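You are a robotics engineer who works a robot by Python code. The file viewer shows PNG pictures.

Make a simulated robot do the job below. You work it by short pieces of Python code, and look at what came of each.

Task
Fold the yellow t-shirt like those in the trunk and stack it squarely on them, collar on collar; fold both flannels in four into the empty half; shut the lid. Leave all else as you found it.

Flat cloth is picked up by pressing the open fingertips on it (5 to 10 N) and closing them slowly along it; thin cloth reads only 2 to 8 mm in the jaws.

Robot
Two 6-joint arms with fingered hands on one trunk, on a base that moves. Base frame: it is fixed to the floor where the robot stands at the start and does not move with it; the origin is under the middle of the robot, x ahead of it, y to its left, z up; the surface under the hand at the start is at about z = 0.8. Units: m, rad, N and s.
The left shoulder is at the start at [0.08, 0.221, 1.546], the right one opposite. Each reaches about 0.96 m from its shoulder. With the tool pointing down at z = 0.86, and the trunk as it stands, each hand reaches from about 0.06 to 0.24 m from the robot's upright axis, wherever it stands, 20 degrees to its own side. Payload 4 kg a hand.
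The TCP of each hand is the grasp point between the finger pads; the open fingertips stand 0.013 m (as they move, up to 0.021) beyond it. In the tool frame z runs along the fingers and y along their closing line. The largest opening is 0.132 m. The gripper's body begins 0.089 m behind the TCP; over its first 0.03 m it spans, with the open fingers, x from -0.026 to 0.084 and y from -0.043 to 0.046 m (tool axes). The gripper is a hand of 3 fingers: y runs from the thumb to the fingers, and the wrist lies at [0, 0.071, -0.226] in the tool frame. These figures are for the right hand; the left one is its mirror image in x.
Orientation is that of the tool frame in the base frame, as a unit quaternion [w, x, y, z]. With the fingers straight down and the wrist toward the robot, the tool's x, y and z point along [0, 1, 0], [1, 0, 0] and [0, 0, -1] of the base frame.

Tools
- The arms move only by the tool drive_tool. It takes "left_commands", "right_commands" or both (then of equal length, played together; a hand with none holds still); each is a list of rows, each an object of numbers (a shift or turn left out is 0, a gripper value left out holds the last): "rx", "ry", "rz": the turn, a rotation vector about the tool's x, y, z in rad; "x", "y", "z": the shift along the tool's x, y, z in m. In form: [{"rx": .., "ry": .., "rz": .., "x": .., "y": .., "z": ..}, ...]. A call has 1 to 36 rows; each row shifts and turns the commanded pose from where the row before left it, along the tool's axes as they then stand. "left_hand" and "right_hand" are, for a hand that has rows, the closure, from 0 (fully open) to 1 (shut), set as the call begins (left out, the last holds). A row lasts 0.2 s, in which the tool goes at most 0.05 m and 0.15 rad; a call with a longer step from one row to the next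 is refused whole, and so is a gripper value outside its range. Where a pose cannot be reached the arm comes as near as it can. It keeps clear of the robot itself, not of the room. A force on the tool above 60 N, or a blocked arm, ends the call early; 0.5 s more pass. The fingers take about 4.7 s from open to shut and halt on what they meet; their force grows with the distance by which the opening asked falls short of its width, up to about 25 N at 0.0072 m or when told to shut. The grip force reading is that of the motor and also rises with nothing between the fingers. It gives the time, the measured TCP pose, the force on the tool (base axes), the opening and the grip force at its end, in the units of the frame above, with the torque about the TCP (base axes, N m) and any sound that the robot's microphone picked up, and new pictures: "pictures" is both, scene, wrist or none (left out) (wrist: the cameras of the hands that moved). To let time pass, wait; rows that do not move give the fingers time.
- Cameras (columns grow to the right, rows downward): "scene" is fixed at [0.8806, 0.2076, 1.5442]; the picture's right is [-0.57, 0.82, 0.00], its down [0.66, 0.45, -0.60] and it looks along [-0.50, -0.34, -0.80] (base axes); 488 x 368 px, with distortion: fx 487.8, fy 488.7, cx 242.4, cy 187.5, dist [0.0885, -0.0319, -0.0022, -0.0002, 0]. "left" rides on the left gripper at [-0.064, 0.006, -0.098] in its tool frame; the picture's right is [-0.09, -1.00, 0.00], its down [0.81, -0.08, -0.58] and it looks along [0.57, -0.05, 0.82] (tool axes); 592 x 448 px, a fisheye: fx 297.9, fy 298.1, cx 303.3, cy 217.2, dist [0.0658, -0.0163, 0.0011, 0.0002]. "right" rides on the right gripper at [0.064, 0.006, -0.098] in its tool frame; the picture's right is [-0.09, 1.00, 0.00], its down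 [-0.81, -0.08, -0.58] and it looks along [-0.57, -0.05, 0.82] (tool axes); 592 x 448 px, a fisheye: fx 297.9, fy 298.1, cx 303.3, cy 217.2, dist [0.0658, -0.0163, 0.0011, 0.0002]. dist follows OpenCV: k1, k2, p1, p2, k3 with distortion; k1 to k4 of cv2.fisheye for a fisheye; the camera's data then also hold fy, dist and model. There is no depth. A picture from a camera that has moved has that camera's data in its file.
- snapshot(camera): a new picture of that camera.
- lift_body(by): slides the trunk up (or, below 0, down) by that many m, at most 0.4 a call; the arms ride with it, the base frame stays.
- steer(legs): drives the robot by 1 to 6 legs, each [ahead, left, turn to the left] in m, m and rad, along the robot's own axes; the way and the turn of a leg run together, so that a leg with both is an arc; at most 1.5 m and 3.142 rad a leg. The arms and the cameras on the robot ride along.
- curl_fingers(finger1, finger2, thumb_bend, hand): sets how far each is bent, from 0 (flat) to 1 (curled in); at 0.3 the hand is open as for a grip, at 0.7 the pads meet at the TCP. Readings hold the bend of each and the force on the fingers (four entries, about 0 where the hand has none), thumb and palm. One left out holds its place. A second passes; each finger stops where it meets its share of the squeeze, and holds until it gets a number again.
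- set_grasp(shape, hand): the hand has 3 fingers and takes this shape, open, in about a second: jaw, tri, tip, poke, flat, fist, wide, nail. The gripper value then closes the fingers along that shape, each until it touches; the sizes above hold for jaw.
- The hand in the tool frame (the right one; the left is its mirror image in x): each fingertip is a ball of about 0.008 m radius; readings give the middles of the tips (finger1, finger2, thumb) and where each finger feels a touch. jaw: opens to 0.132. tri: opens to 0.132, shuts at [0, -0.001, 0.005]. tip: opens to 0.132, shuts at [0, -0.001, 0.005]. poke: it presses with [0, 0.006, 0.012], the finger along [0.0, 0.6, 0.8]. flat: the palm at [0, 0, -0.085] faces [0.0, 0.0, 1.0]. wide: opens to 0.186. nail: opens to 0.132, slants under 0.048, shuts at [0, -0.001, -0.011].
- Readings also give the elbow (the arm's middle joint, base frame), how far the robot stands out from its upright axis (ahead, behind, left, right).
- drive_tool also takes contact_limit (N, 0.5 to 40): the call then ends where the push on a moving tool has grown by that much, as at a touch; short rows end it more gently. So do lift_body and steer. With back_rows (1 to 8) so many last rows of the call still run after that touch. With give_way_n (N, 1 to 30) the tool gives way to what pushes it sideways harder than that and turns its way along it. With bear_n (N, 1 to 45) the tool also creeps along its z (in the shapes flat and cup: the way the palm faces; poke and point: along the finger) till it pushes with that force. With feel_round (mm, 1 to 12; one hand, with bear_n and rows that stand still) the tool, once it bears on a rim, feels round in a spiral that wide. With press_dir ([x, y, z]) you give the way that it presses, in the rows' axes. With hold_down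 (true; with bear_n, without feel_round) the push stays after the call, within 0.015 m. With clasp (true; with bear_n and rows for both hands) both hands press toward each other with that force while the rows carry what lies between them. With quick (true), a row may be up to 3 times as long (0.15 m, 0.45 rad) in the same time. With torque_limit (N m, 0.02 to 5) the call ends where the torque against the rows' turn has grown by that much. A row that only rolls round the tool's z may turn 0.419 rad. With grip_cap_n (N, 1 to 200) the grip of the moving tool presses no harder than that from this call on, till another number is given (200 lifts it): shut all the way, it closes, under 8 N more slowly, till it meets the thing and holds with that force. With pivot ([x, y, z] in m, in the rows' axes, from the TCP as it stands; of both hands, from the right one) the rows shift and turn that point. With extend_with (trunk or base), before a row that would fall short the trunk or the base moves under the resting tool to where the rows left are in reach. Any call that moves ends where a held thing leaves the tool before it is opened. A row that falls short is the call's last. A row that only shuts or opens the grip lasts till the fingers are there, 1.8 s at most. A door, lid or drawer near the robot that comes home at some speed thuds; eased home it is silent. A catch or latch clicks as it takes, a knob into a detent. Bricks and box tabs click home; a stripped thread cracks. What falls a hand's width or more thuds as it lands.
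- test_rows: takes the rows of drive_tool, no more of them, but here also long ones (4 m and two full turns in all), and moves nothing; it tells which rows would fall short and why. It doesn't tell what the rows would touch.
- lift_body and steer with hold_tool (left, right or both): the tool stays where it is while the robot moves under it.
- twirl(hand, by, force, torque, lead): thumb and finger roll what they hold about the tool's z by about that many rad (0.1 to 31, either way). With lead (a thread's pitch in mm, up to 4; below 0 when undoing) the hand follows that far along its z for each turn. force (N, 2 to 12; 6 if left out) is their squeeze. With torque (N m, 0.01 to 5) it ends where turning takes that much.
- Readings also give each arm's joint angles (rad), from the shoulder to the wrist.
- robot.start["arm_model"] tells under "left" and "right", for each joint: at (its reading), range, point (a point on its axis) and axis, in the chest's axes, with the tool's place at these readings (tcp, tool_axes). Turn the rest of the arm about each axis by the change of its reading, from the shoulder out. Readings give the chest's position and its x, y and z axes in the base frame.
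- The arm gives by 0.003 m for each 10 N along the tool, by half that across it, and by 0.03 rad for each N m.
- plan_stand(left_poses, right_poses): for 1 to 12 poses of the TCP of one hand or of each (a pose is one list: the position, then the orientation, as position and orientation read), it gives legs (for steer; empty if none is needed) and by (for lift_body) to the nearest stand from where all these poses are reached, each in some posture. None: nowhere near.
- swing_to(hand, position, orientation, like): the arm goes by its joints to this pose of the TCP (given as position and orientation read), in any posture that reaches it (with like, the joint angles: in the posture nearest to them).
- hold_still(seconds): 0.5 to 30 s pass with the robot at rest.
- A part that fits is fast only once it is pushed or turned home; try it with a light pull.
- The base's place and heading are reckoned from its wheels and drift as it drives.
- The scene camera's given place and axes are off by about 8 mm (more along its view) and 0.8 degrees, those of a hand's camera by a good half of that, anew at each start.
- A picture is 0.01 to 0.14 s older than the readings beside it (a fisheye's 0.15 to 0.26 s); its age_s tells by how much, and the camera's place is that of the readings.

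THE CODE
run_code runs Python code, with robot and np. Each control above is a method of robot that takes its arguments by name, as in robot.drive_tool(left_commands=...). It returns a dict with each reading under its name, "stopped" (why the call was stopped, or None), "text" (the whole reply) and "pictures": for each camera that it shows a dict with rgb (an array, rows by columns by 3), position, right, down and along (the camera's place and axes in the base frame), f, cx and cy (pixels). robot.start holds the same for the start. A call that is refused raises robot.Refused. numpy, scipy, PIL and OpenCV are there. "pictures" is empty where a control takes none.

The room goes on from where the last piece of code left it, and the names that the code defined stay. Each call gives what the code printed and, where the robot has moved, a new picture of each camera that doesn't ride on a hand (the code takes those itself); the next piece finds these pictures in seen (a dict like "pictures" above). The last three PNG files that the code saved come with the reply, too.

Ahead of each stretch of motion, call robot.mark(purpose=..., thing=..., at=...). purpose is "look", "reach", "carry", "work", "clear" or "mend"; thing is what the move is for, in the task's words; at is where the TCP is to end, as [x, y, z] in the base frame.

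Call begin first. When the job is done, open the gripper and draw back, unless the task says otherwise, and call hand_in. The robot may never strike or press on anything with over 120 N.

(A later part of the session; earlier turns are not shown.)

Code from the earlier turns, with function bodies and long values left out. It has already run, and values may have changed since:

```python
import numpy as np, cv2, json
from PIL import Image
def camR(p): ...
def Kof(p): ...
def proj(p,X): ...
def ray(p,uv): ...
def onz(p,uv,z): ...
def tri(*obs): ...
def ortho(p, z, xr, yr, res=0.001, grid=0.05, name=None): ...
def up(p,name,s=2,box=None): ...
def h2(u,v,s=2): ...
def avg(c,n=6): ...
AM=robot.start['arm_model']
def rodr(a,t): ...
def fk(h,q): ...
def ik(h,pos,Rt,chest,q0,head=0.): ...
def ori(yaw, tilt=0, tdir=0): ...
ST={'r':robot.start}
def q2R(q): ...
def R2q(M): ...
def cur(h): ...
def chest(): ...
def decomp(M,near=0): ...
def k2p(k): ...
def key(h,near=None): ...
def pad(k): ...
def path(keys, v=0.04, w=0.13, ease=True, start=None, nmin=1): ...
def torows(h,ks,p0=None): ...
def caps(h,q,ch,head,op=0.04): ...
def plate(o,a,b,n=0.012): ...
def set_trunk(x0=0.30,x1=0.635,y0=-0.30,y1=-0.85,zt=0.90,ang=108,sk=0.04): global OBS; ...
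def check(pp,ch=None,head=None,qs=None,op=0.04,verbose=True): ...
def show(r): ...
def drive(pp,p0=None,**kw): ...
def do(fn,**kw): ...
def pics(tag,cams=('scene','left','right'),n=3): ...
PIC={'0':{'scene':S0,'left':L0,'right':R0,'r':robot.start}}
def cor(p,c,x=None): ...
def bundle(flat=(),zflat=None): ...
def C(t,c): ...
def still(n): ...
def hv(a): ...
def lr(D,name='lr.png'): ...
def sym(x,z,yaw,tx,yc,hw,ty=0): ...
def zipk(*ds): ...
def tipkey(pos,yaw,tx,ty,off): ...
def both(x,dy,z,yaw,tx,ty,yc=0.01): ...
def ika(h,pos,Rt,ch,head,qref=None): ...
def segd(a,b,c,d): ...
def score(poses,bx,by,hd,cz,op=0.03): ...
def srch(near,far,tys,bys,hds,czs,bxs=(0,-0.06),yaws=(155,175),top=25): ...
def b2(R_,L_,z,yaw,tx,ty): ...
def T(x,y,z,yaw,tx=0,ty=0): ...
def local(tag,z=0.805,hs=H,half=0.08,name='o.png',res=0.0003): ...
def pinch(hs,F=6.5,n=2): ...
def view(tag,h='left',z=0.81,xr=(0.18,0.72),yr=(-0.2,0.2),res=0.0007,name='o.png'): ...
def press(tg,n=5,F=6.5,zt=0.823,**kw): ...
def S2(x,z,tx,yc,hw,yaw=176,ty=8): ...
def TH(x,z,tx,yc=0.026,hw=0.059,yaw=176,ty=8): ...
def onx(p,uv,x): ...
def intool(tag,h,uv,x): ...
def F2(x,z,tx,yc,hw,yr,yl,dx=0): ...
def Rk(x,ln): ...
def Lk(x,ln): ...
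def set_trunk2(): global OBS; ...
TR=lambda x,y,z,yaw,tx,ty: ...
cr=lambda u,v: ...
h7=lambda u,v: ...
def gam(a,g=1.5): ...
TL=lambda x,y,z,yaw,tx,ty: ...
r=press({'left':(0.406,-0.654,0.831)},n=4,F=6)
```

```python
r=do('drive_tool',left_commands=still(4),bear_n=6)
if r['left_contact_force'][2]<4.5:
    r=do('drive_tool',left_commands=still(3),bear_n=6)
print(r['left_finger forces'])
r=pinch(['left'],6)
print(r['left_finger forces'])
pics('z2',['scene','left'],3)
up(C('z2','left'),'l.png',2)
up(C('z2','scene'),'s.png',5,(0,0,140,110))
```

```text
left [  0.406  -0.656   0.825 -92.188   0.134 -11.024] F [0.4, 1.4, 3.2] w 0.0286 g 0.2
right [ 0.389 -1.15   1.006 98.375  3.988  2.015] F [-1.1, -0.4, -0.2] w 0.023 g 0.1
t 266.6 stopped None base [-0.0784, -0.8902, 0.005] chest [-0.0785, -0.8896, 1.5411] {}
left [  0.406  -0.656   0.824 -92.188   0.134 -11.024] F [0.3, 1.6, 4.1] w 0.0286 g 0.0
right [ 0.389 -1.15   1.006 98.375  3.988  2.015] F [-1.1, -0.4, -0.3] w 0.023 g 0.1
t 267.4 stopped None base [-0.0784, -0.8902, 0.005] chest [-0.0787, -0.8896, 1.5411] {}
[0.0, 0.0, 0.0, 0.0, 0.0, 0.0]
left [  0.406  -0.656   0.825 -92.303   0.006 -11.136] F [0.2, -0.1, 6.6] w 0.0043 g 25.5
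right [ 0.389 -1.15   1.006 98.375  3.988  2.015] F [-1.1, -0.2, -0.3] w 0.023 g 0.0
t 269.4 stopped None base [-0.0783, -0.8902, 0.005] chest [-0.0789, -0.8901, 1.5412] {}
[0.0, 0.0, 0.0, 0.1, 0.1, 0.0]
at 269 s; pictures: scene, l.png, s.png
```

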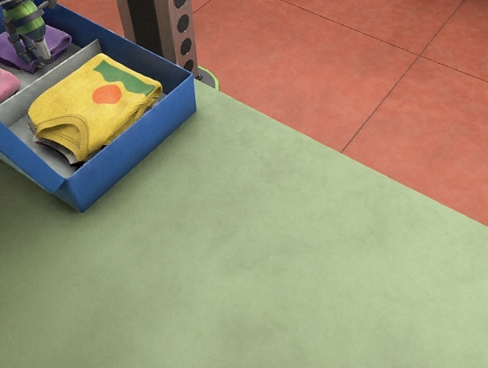

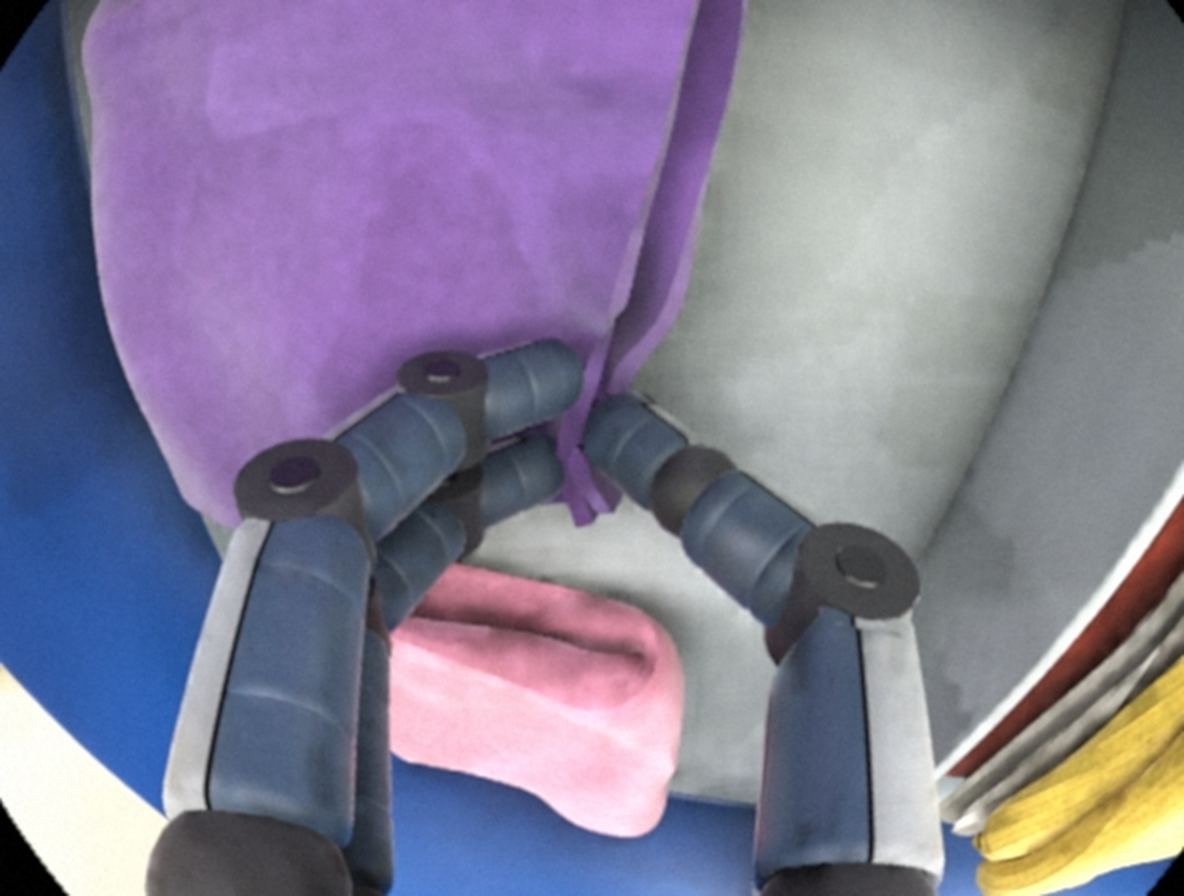

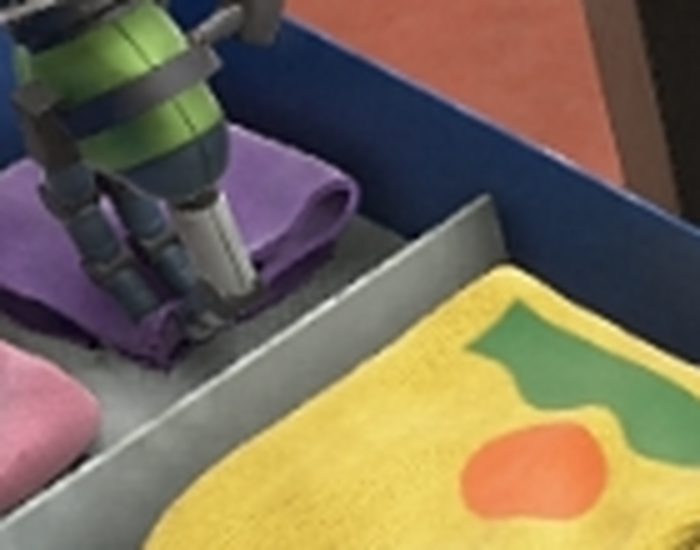

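```python
k0=key('left',-92); print(k0)
pp=path({'left':[[0.406,-0.648,0.833,-92,0,-6],[0.406,-0.622,0.836,-92,0,2],[0.406,-0.622,0.85,-92,0,3],[0.406,-0.655,0.885,-92,0,0],[0.406,-0.69,0.895,-92,0,0]]},v=0.016,w=0.1)
print(np.round(pp['left'],3))
o=check(pp,op=0.004)
```

```text
[  0.406  -0.656   0.825 -92.303   0.006 -11.136]
[[  0.406  -0.652   0.83  -92.089   0.002  -8.32 ]
 [  0.406  -0.642   0.834 -92.      0.     -3.829]
 [  0.406  -0.628   0.835 -92.      0.      0.091]
 [  0.406  -0.622   0.844 -92.      0.      2.823]
 [  0.406  -0.624   0.858 -92.      0.      2.702]
 [  0.406  -0.633   0.87  -92.      0.      1.601]
 [  0.406  -0.644   0.879 -92.      0.      0.506]
 [  0.406  -0.656   0.886 -92.      0.      0.   ]
 [  0.406  -0.67    0.891 -92.      0.      0.   ]
 [  0.406  -0.682   0.894 -92.      0.      0.   ]
 [  0.406  -0.69    0.895 -92.      0.      0.   ]]
rows 11 ik {'left': (0.0, 10.0)} margin {'left': (0.34, 5.0, 10.0)} dq 0.08 arm-arm (np.float64(0.204), 'wrist', 'wrist', 10) obst (np.float64(0.019), 'left', 't1', 2)
at 269 s; pictures: none, as the robot has not moved
```

```python
robot.mark(purpose='mend',thing='purple flannel',at=[0.406,-0.69,0.895])
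r=drive(pp)
pics('z3',['scene','left'],3)
up(C('z3','left'),'l.png',2)
up(C('z3','scene'),'s.png',5,(0,0,140,110))
ortho(C('z3','left'),0.814,(0.3,0.56),(-0.83,-0.55),0.0004,0.02,'o.png');
```

```text
left [  0.406  -0.69    0.893 -91.604   0.118   0.228] F [0.8, 1.1, 0.0] w 0.004 g 24.5
right [ 0.389 -1.15   1.006 98.375  3.988  2.015] F [-0.9, -0.3, -0.2] w 0.023 g 0.1
t 272.1 stopped None base [-0.0784, -0.8902, 0.005] chest [-0.0784, -0.89, 1.5411] {}
at 272 s; pictures: scene, l.png, s.png, o.png
```

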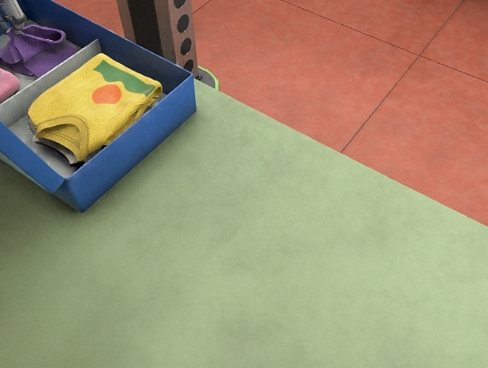

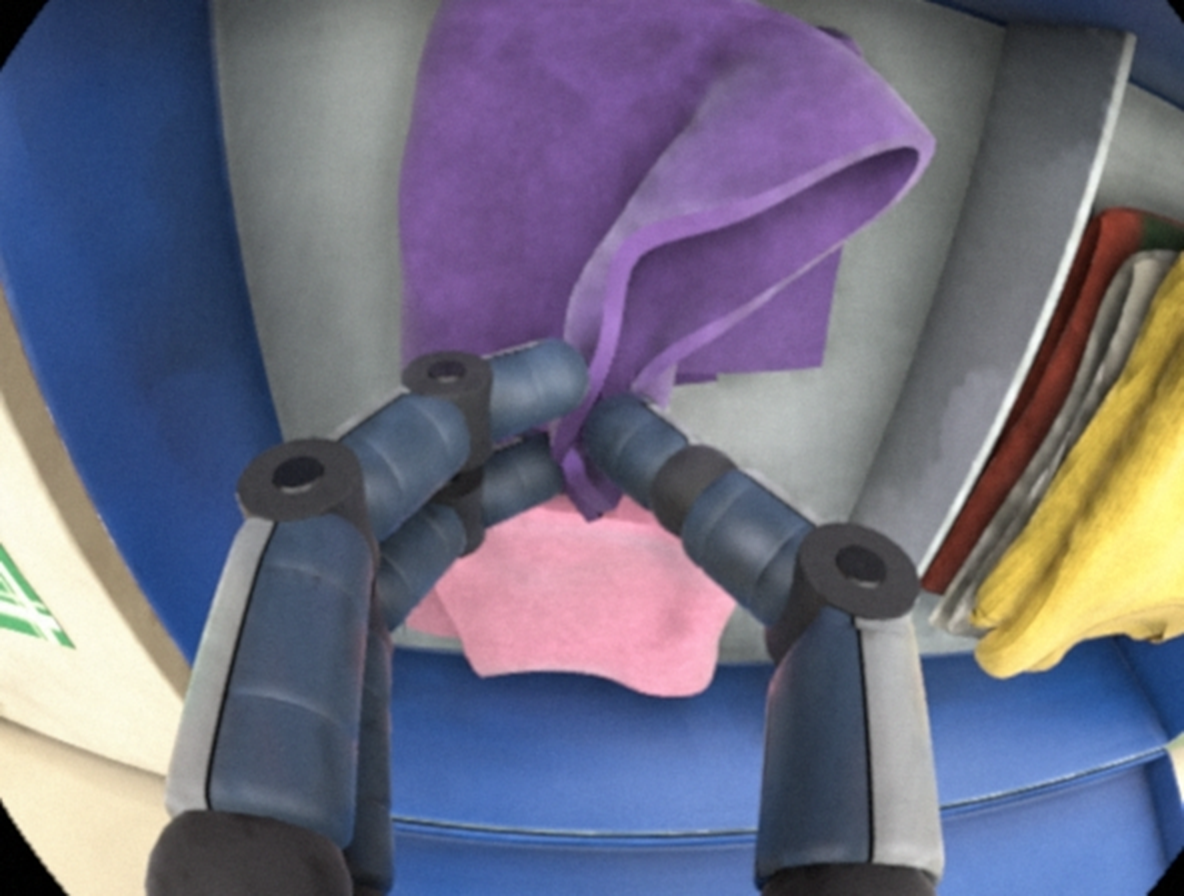

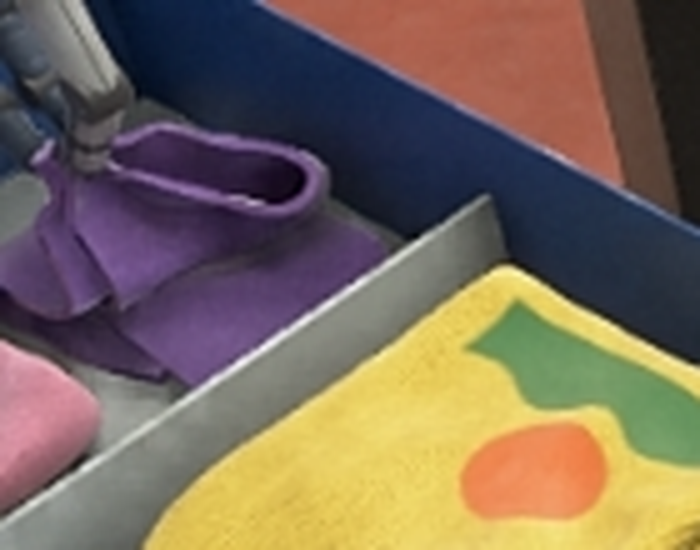

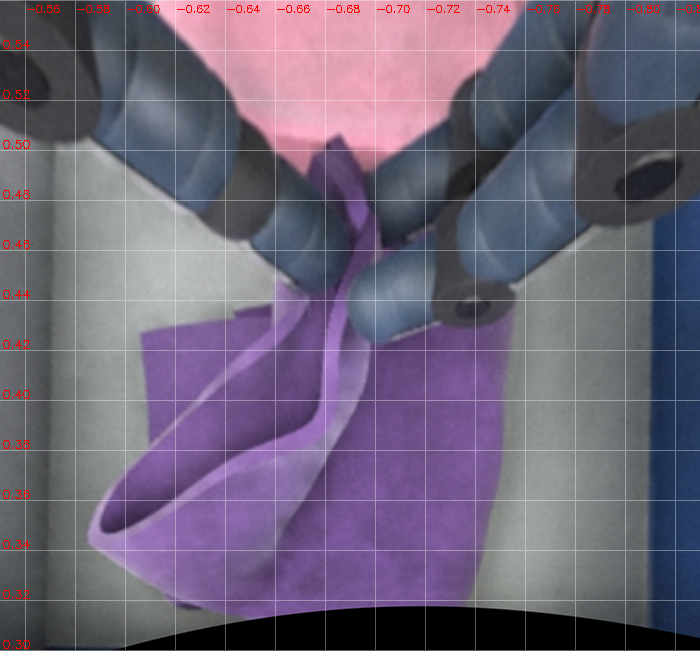

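```python
robot.mark(purpose='mend',thing='purple flannel',at=[0.402,-0.634,0.837])
pp=path({'left':[[0.404,-0.667,0.87,-92,0,1],[0.402,-0.644,0.848,-92,0,2],[0.402,-0.634,0.837,-92,0,2]]},v=0.013,w=0.1)
o=check(pp,op=0.03)
r=drive(pp)
pics('z4',['scene','left'],3)
up(C('z4','left'),'l.png',2)
up(C('z4','scene'),'s.png',5,(0,0,140,110))
ortho(C('z4','left'),0.82,(0.3,0.56),(-0.83,-0.55),0.0004,0.02,'o.png');
```

```text
rows 8 ik {'left': (0.0, 7.0)} margin {'left': (0.36, 5.0, 0.0)} dq 0.03 arm-arm (np.float64(0.209), 'wrist', 'wrist', 0) obst (np.float64(0.02), 'left', 't1', 7)
left [  0.403  -0.634   0.839 -91.948   0.031   1.833] F [0.2, -0.9, 5.8] w 0.004 g 25.3
right [ 0.388 -1.15   1.006 98.375  3.988  2.015] F [-1.3, -0.1, -0.3] w 0.023 g 0.0
t 274.1 stopped None base [-0.0784, -0.8902, 0.003] chest [-0.0791, -0.8902, 1.5412] {}
at 274 s; pictures: scene, l.png, s.png, o.png
```

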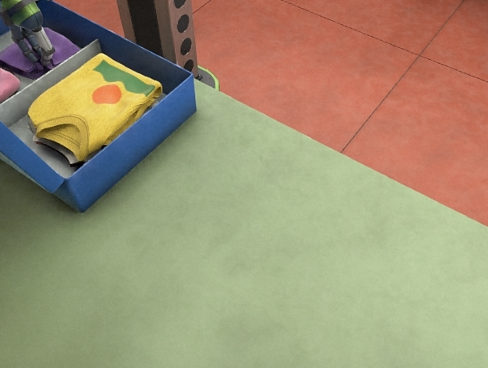

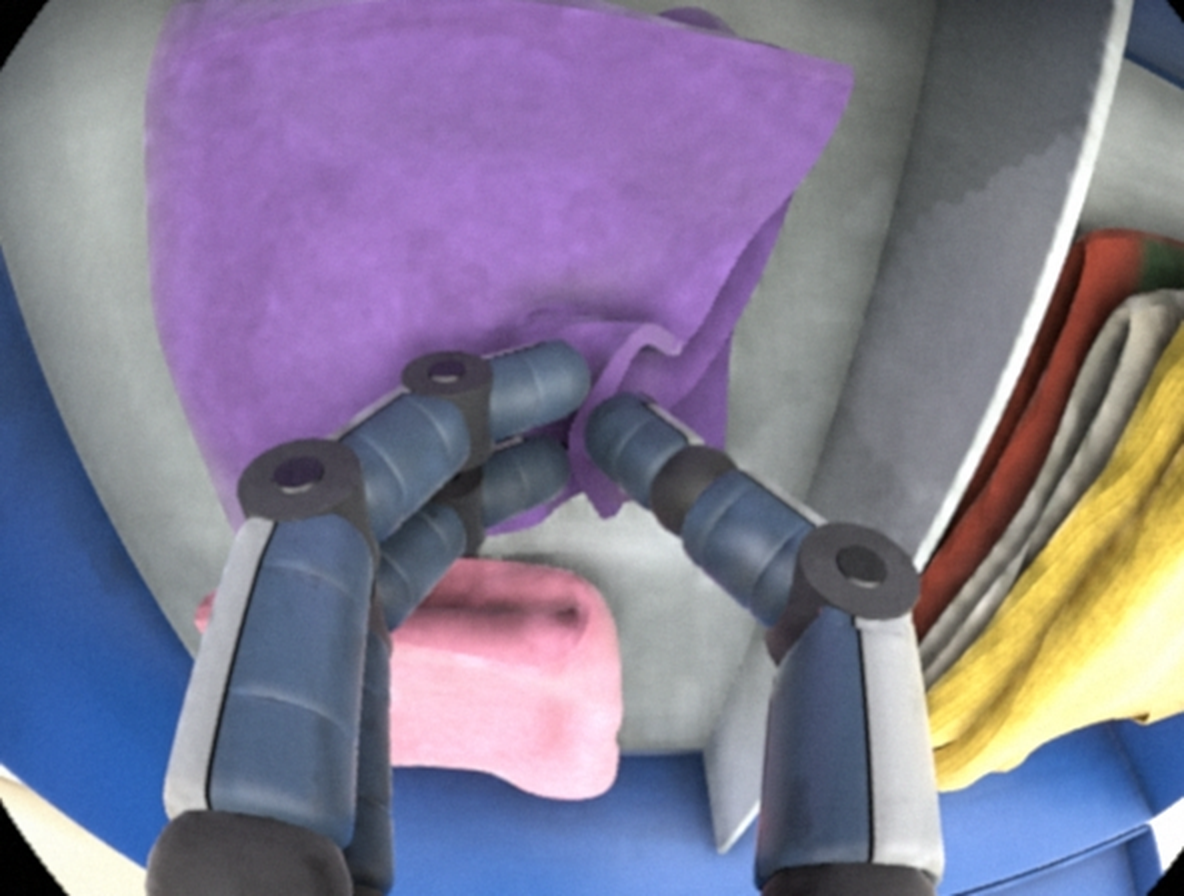

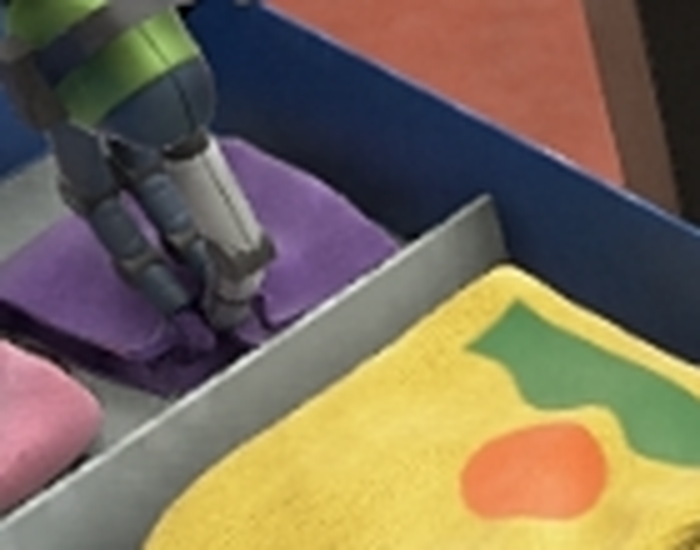

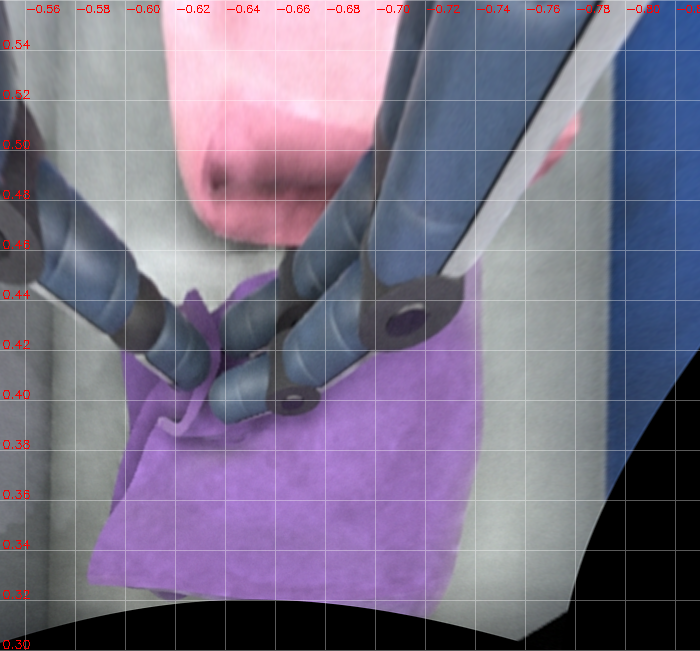

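```python
robot.mark(purpose='clear',thing='purple flannel',at=[0.42,-0.665,0.96])
k=key('left',-92)
ks=[k+np.array([0,-0.001,0.002,0,0,0]),k+np.array([0,-0.002,0.003,0,0,0]),k+np.array([0,-0.003,0.004,0,0,0]),k+np.array([0,-0.003,0.005,0,0,0]),k+np.array([0,-0.003,0.008,0,0,0]),k+np.array([0,-0.002,0.016,0,0,0])]
p2=path({'left':[[0.405,-0.638,0.885,-92,0,2],[0.42,-0.665,0.96,-92,5,0]]},v=0.03,w=0.1,start={'left':ks[-1]})
pp={'left':np.vstack([ks,p2['left']])}
o=check(pp,op=0.03)
r=drive(pp,left_hand=0.8)
pics('z5',['scene','left'],3)
up(C('z5','left'),'l.png',2)
up(C('z5','scene'),'s.png',5,(0,0,140,110))
ortho(C('z5','left'),0.825,(0.28,0.64),(-0.83,-0.55),0.0004,0.02,'o.png');
```

```text
rows 11 ik {'left': (0.0, 10.0)} margin {'left': (0.3, 5.0, 10.0)} dq 0.09 arm-arm (np.float64(0.213), 'wrist', 'wrist', 10) obst (np.float64(0.022), 'left', 't1', 0)
left [  0.42   -0.665   0.958 -92.064   4.932   0.14 ] F [0.3, 1.0, -0.3] w 0.0266 g 0.0
right [ 0.389 -1.15   1.006 98.375  3.988  2.015] F [-1.1, -0.2, -0.1] w 0.023 g 0.1
t 276.9 stopped None base [-0.0784, -0.8902, 0.005] chest [-0.0783, -0.8898, 1.5411] {}
at 277 s; pictures: scene, l.png, s.png, o.png
```

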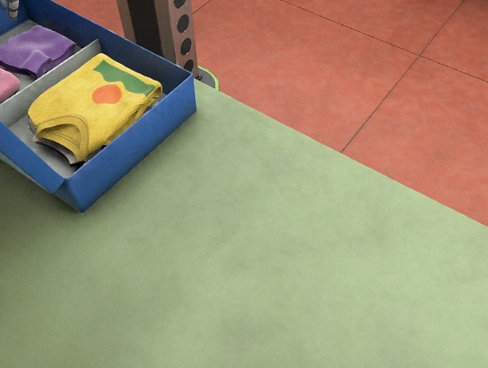

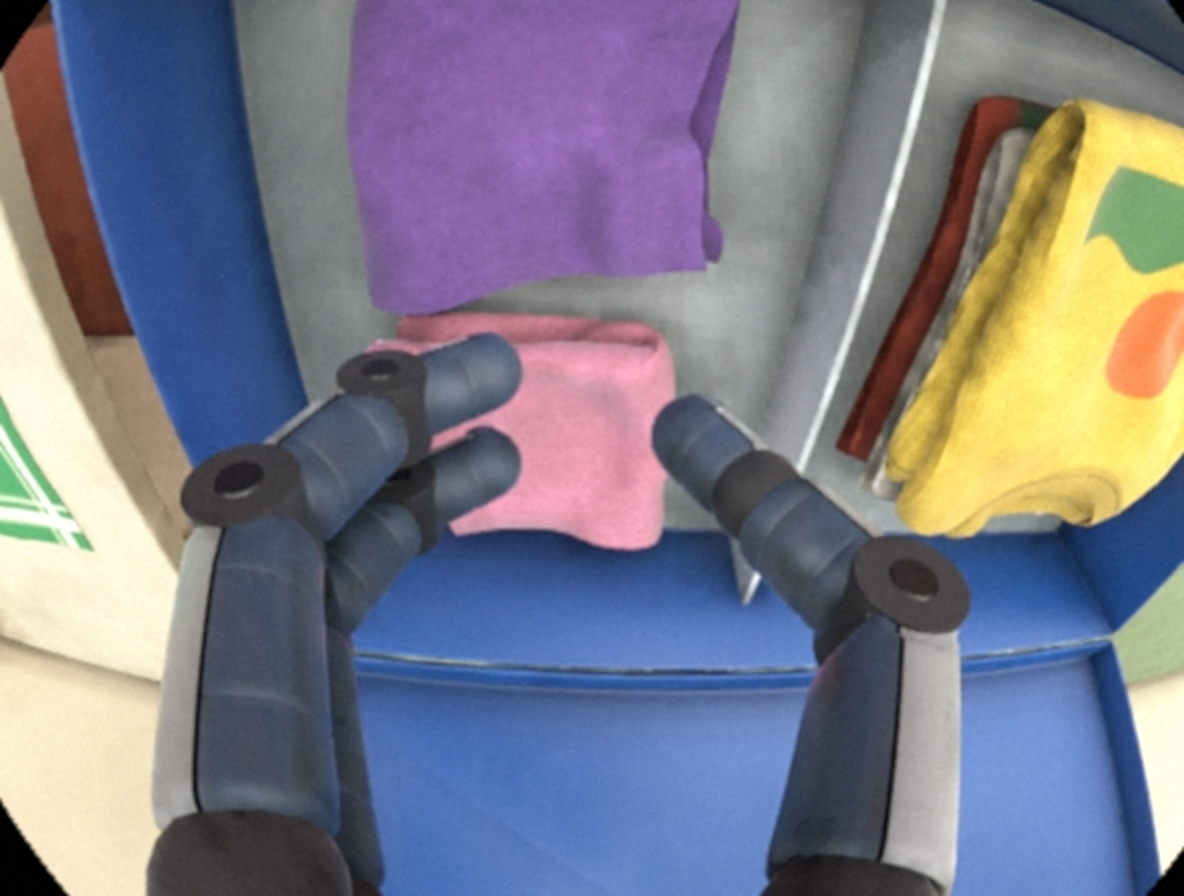

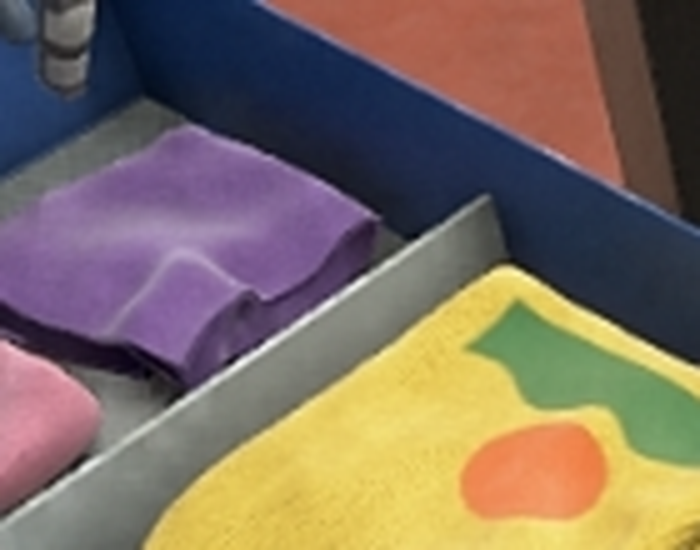

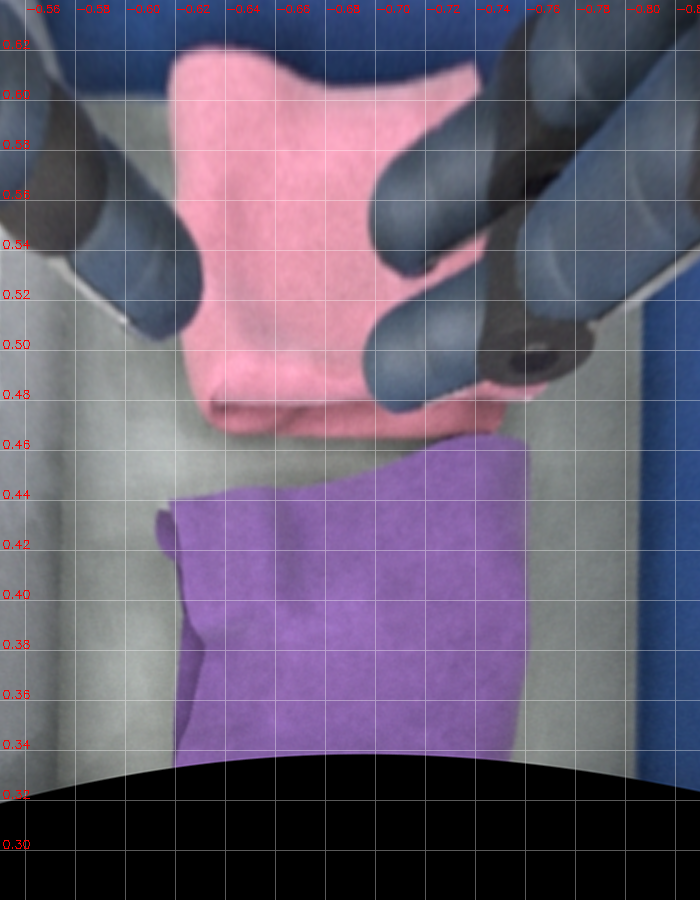

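```python
pics('z6',['scene','left','right'],8)
def zoom(p,box,s,g=0.6,name='a.png'):
    im=Image.fromarray(p['rgb']).crop(box); im=im.resize((im.width*s,im.height*s),Image.BICUBIC)
    a=(np.array(im)/255.)**g; Image.fromarray((a*255).astype(np.uint8)).save(name)
zoom(C('z6','scene'),(0,15,90,105),10,0.6,'s.png')
zoom(C('z6','left'),(160,0,400,290),4,0.8,'l.png')
up(C('z6','right'),'r.png',2)
```

```text
at 277 s; pictures: s.png, l.png, r.png
```

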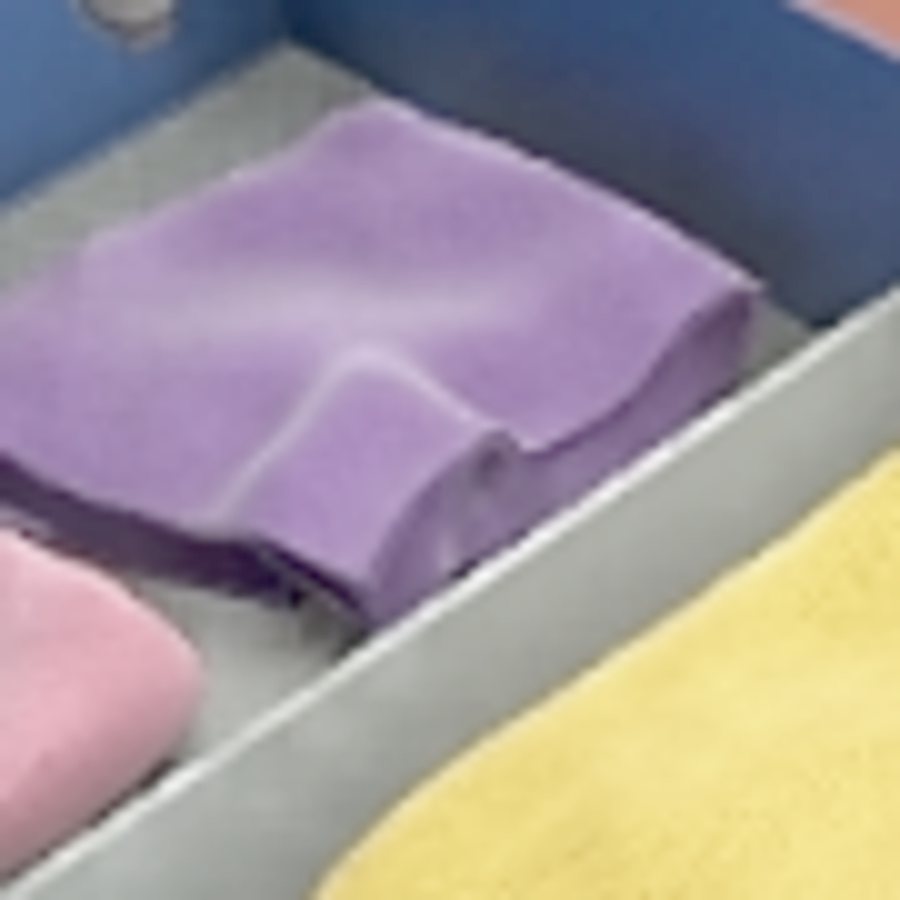

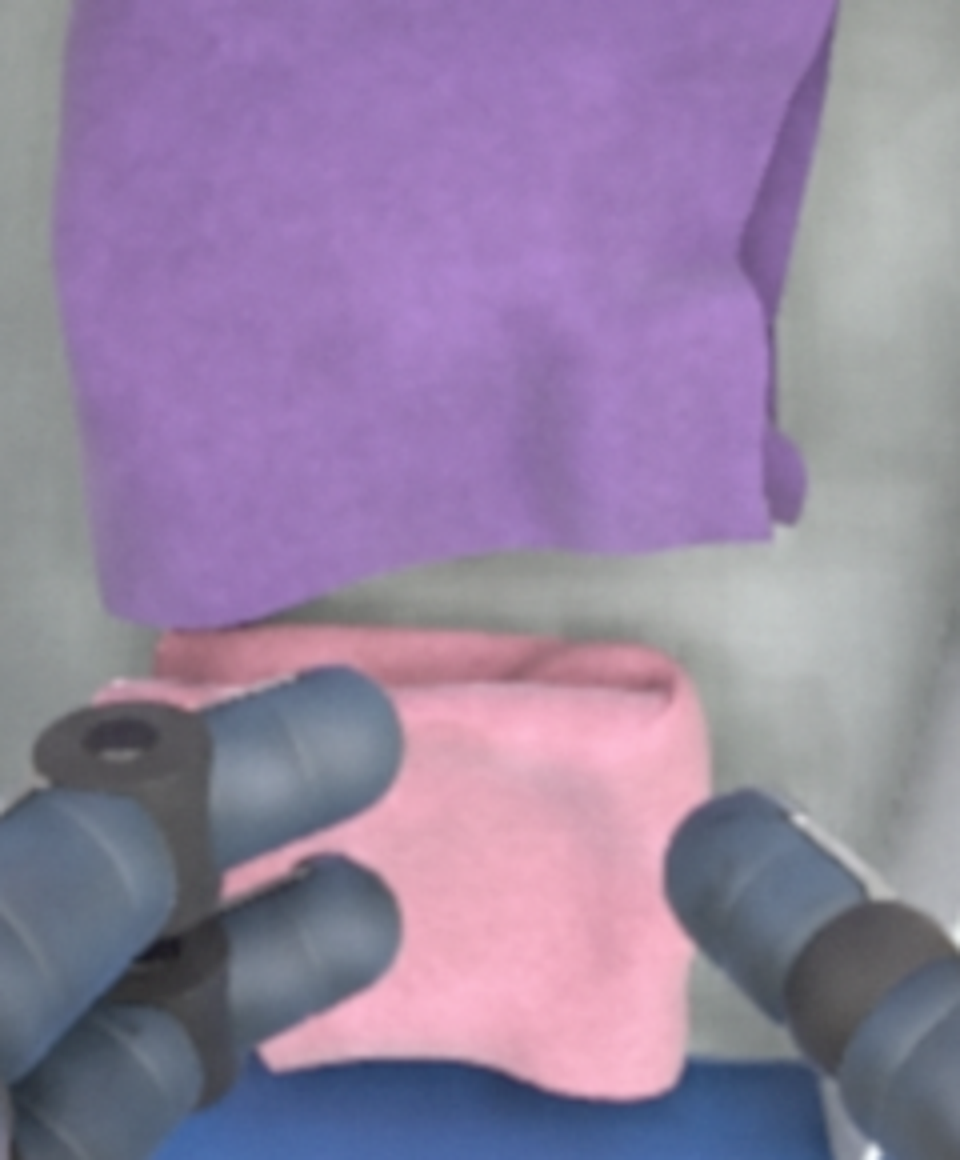

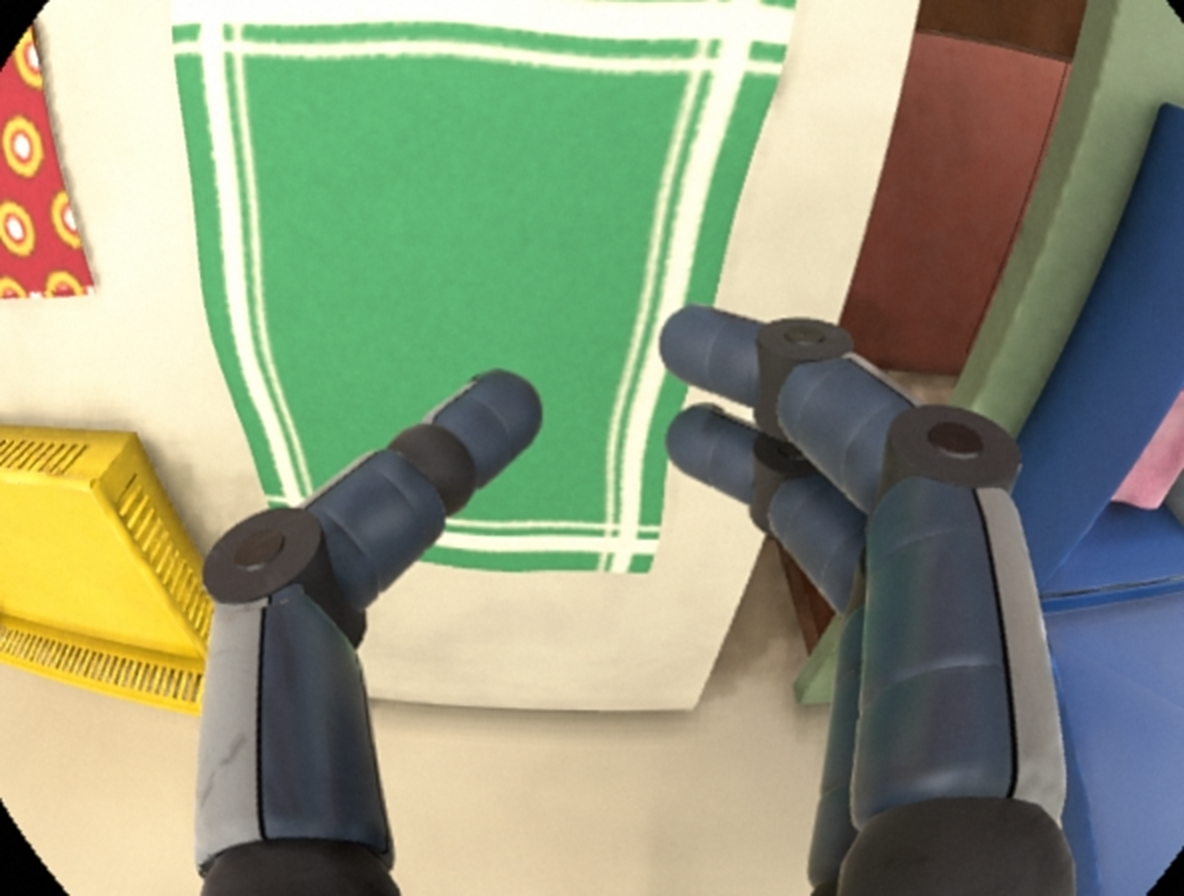

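```python
ims=[]
for t,box in [('z0',(170,235,370,400)),('z3',(180,225,380,390))]:
    im=Image.fromarray(C(t,'left')['rgb']).crop(box); im=im.resize((im.width*4,im.height*4),Image.BICUBIC); ims.append(np.array(im))
Image.fromarray(np.hstack(ims)).save('a.png')
print(list(PIC.keys()))
print(tri((C('z0','left'),(220,351.5)),(C('z3','left'),(241.5,338.5)),(C('z5','left'),(228.5,267))))
print(onz(C('z0','left'),(191,322),0.815),onz(C('z3','left'),(202,315),0.815))
zoom(C('z6','right'),(500,160,592,300),7,0.8,'r.png')
```

```text
['0', '1', '2', '3', '4', '5', '6', '7', '8', '9', '10', '11', '12', '13', '14', '15', '16', '17', '18', '19', '20', '21', '22', '23', '24', '25', '26', '27a', '27', '28', '29', '30', '31', '32', '33', '34', '35', '36', '37', '38', '39', '40', '41', '42', '43', '44', '45', '46', '47', '48', '49', '50', '51', '52', '53', '54a', '54', '55', '56', '57', '58', '59', 'z0', 'z1', 'z2', 'z3', 'z4', 'z5', 'z6']
(array([ 0.62 , -0.739,  0.82 ]), [0.0023, 0.0023, 0.0006])
[[ 0.58  -0.766  0.815]] [[ 0.591 -0.778  0.815]]
at 277 s; pictures: a.png, r.png
```

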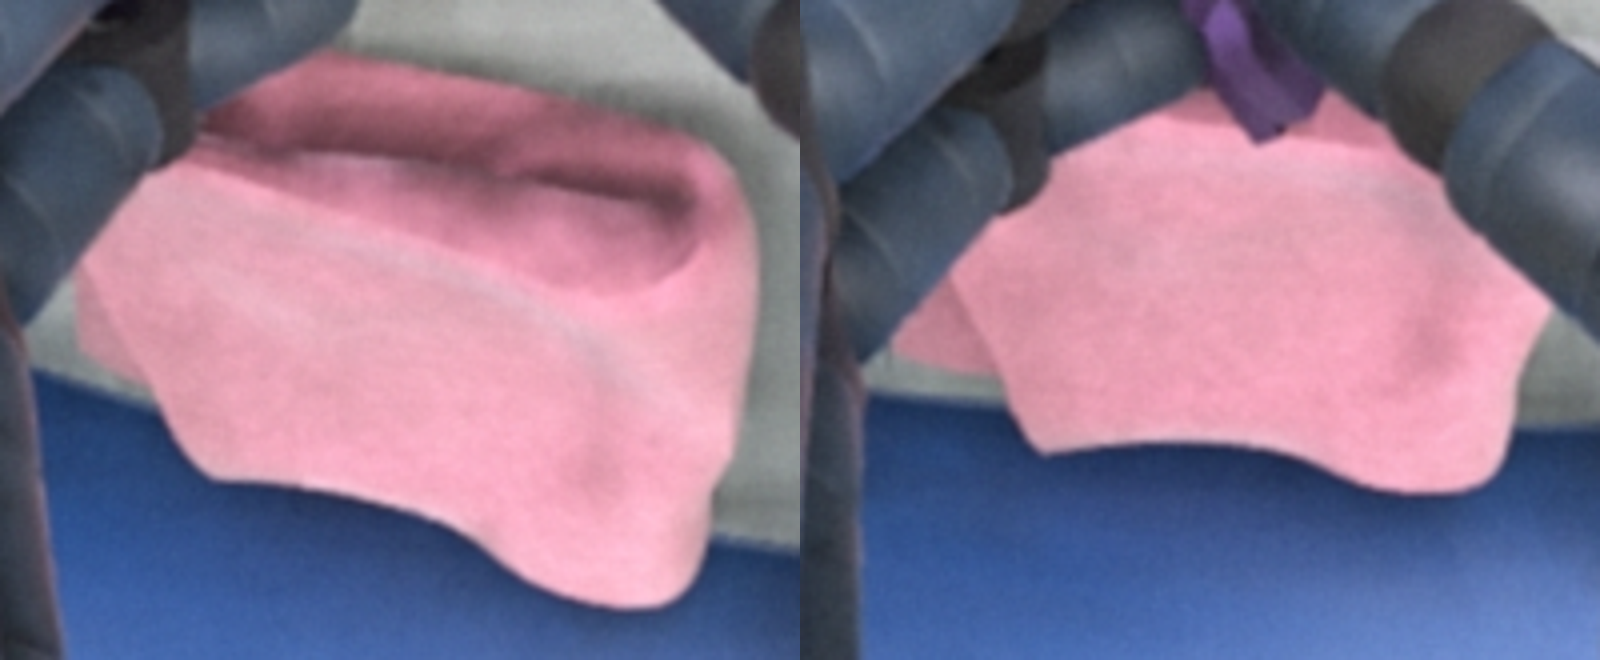

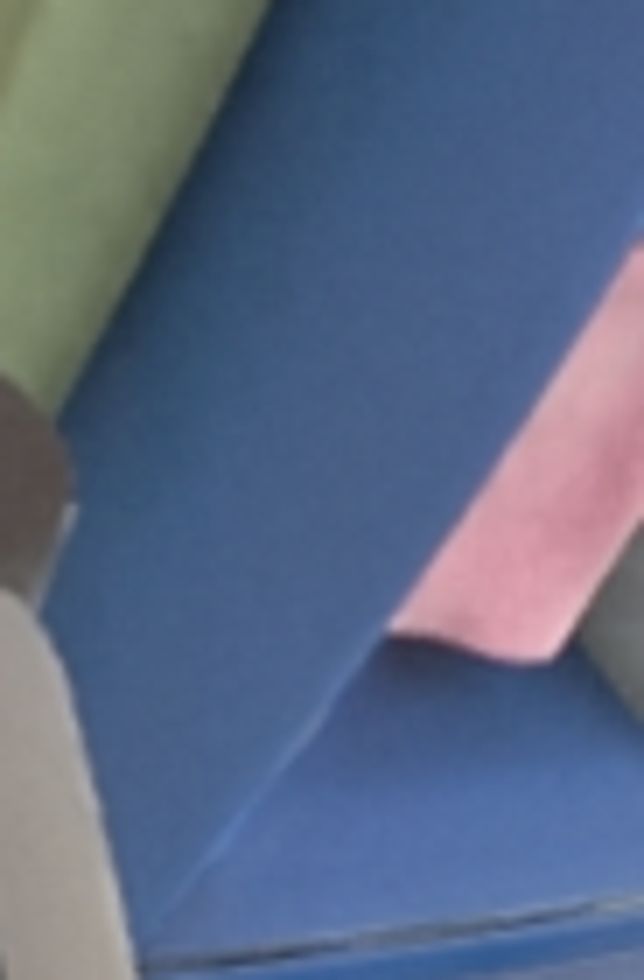

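```python
X=np.array([[0.725,-0.56,1.235]])
res=[]
for t in PIC:
    for c in ['left','right','scene']:
        if c in PIC[t]:
            try: p=C(t,c)
            except Exception as e: continue
            d=X[0]-np.array(p['position']); 
            if d@np.array(p['along'])<=0.02: continue
            uv=proj(p,X)[0]; h,w=p['rgb'].shape[:2]
            if 0<uv[0]<w and 0<uv[1]<h: res.append((t,c,np.round(uv),round(np.linalg.norm(d),2),np.round(p['position'],2)))
for r_ in res: print(r_)
```

```text
('18', 'left', array([314., 437.]), np.float64(0.76), array([0.63, 0.09, 0.86]))
('28', 'left', array([332., 426.]), np.float64(0.76), array([0.49, 0.17, 1.25]))
('29', 'left', array([436., 364.]), np.float64(0.37), array([ 0.49, -0.27,  1.25]))
at 277 s; pictures: none, as the robot has not moved
```

```python
up(C('29','left'),'a.png',2)
ims=[]
for t,c0,hf in [('29',(436,364),45),('28',(332,426),22),('18',(314,426),22)]:
    im=Image.fromarray(C(t,'left')['rgb']).crop((c0[0]-hf,c0[1]-hf,c0[0]+hf,c0[1]+hf)).resize((540,540),Image.BICUBIC); ims.append(np.array(im))
Image.fromarray(np.hstack(ims)).save('b.png')
up(C('28','left'),'c.png',2)
print(AM['left']['range'])
```

```text
[[-1.8675, 1.8675], [-1.15192, 2.16421], [0.0, 0.0], [0.03491, 2.56563], [-2.86234, 2.86234], [-2.00713, 2.00713], [-3.00197, 3.00197]]
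at 277 s; pictures: a.png, b.png, c.png
```

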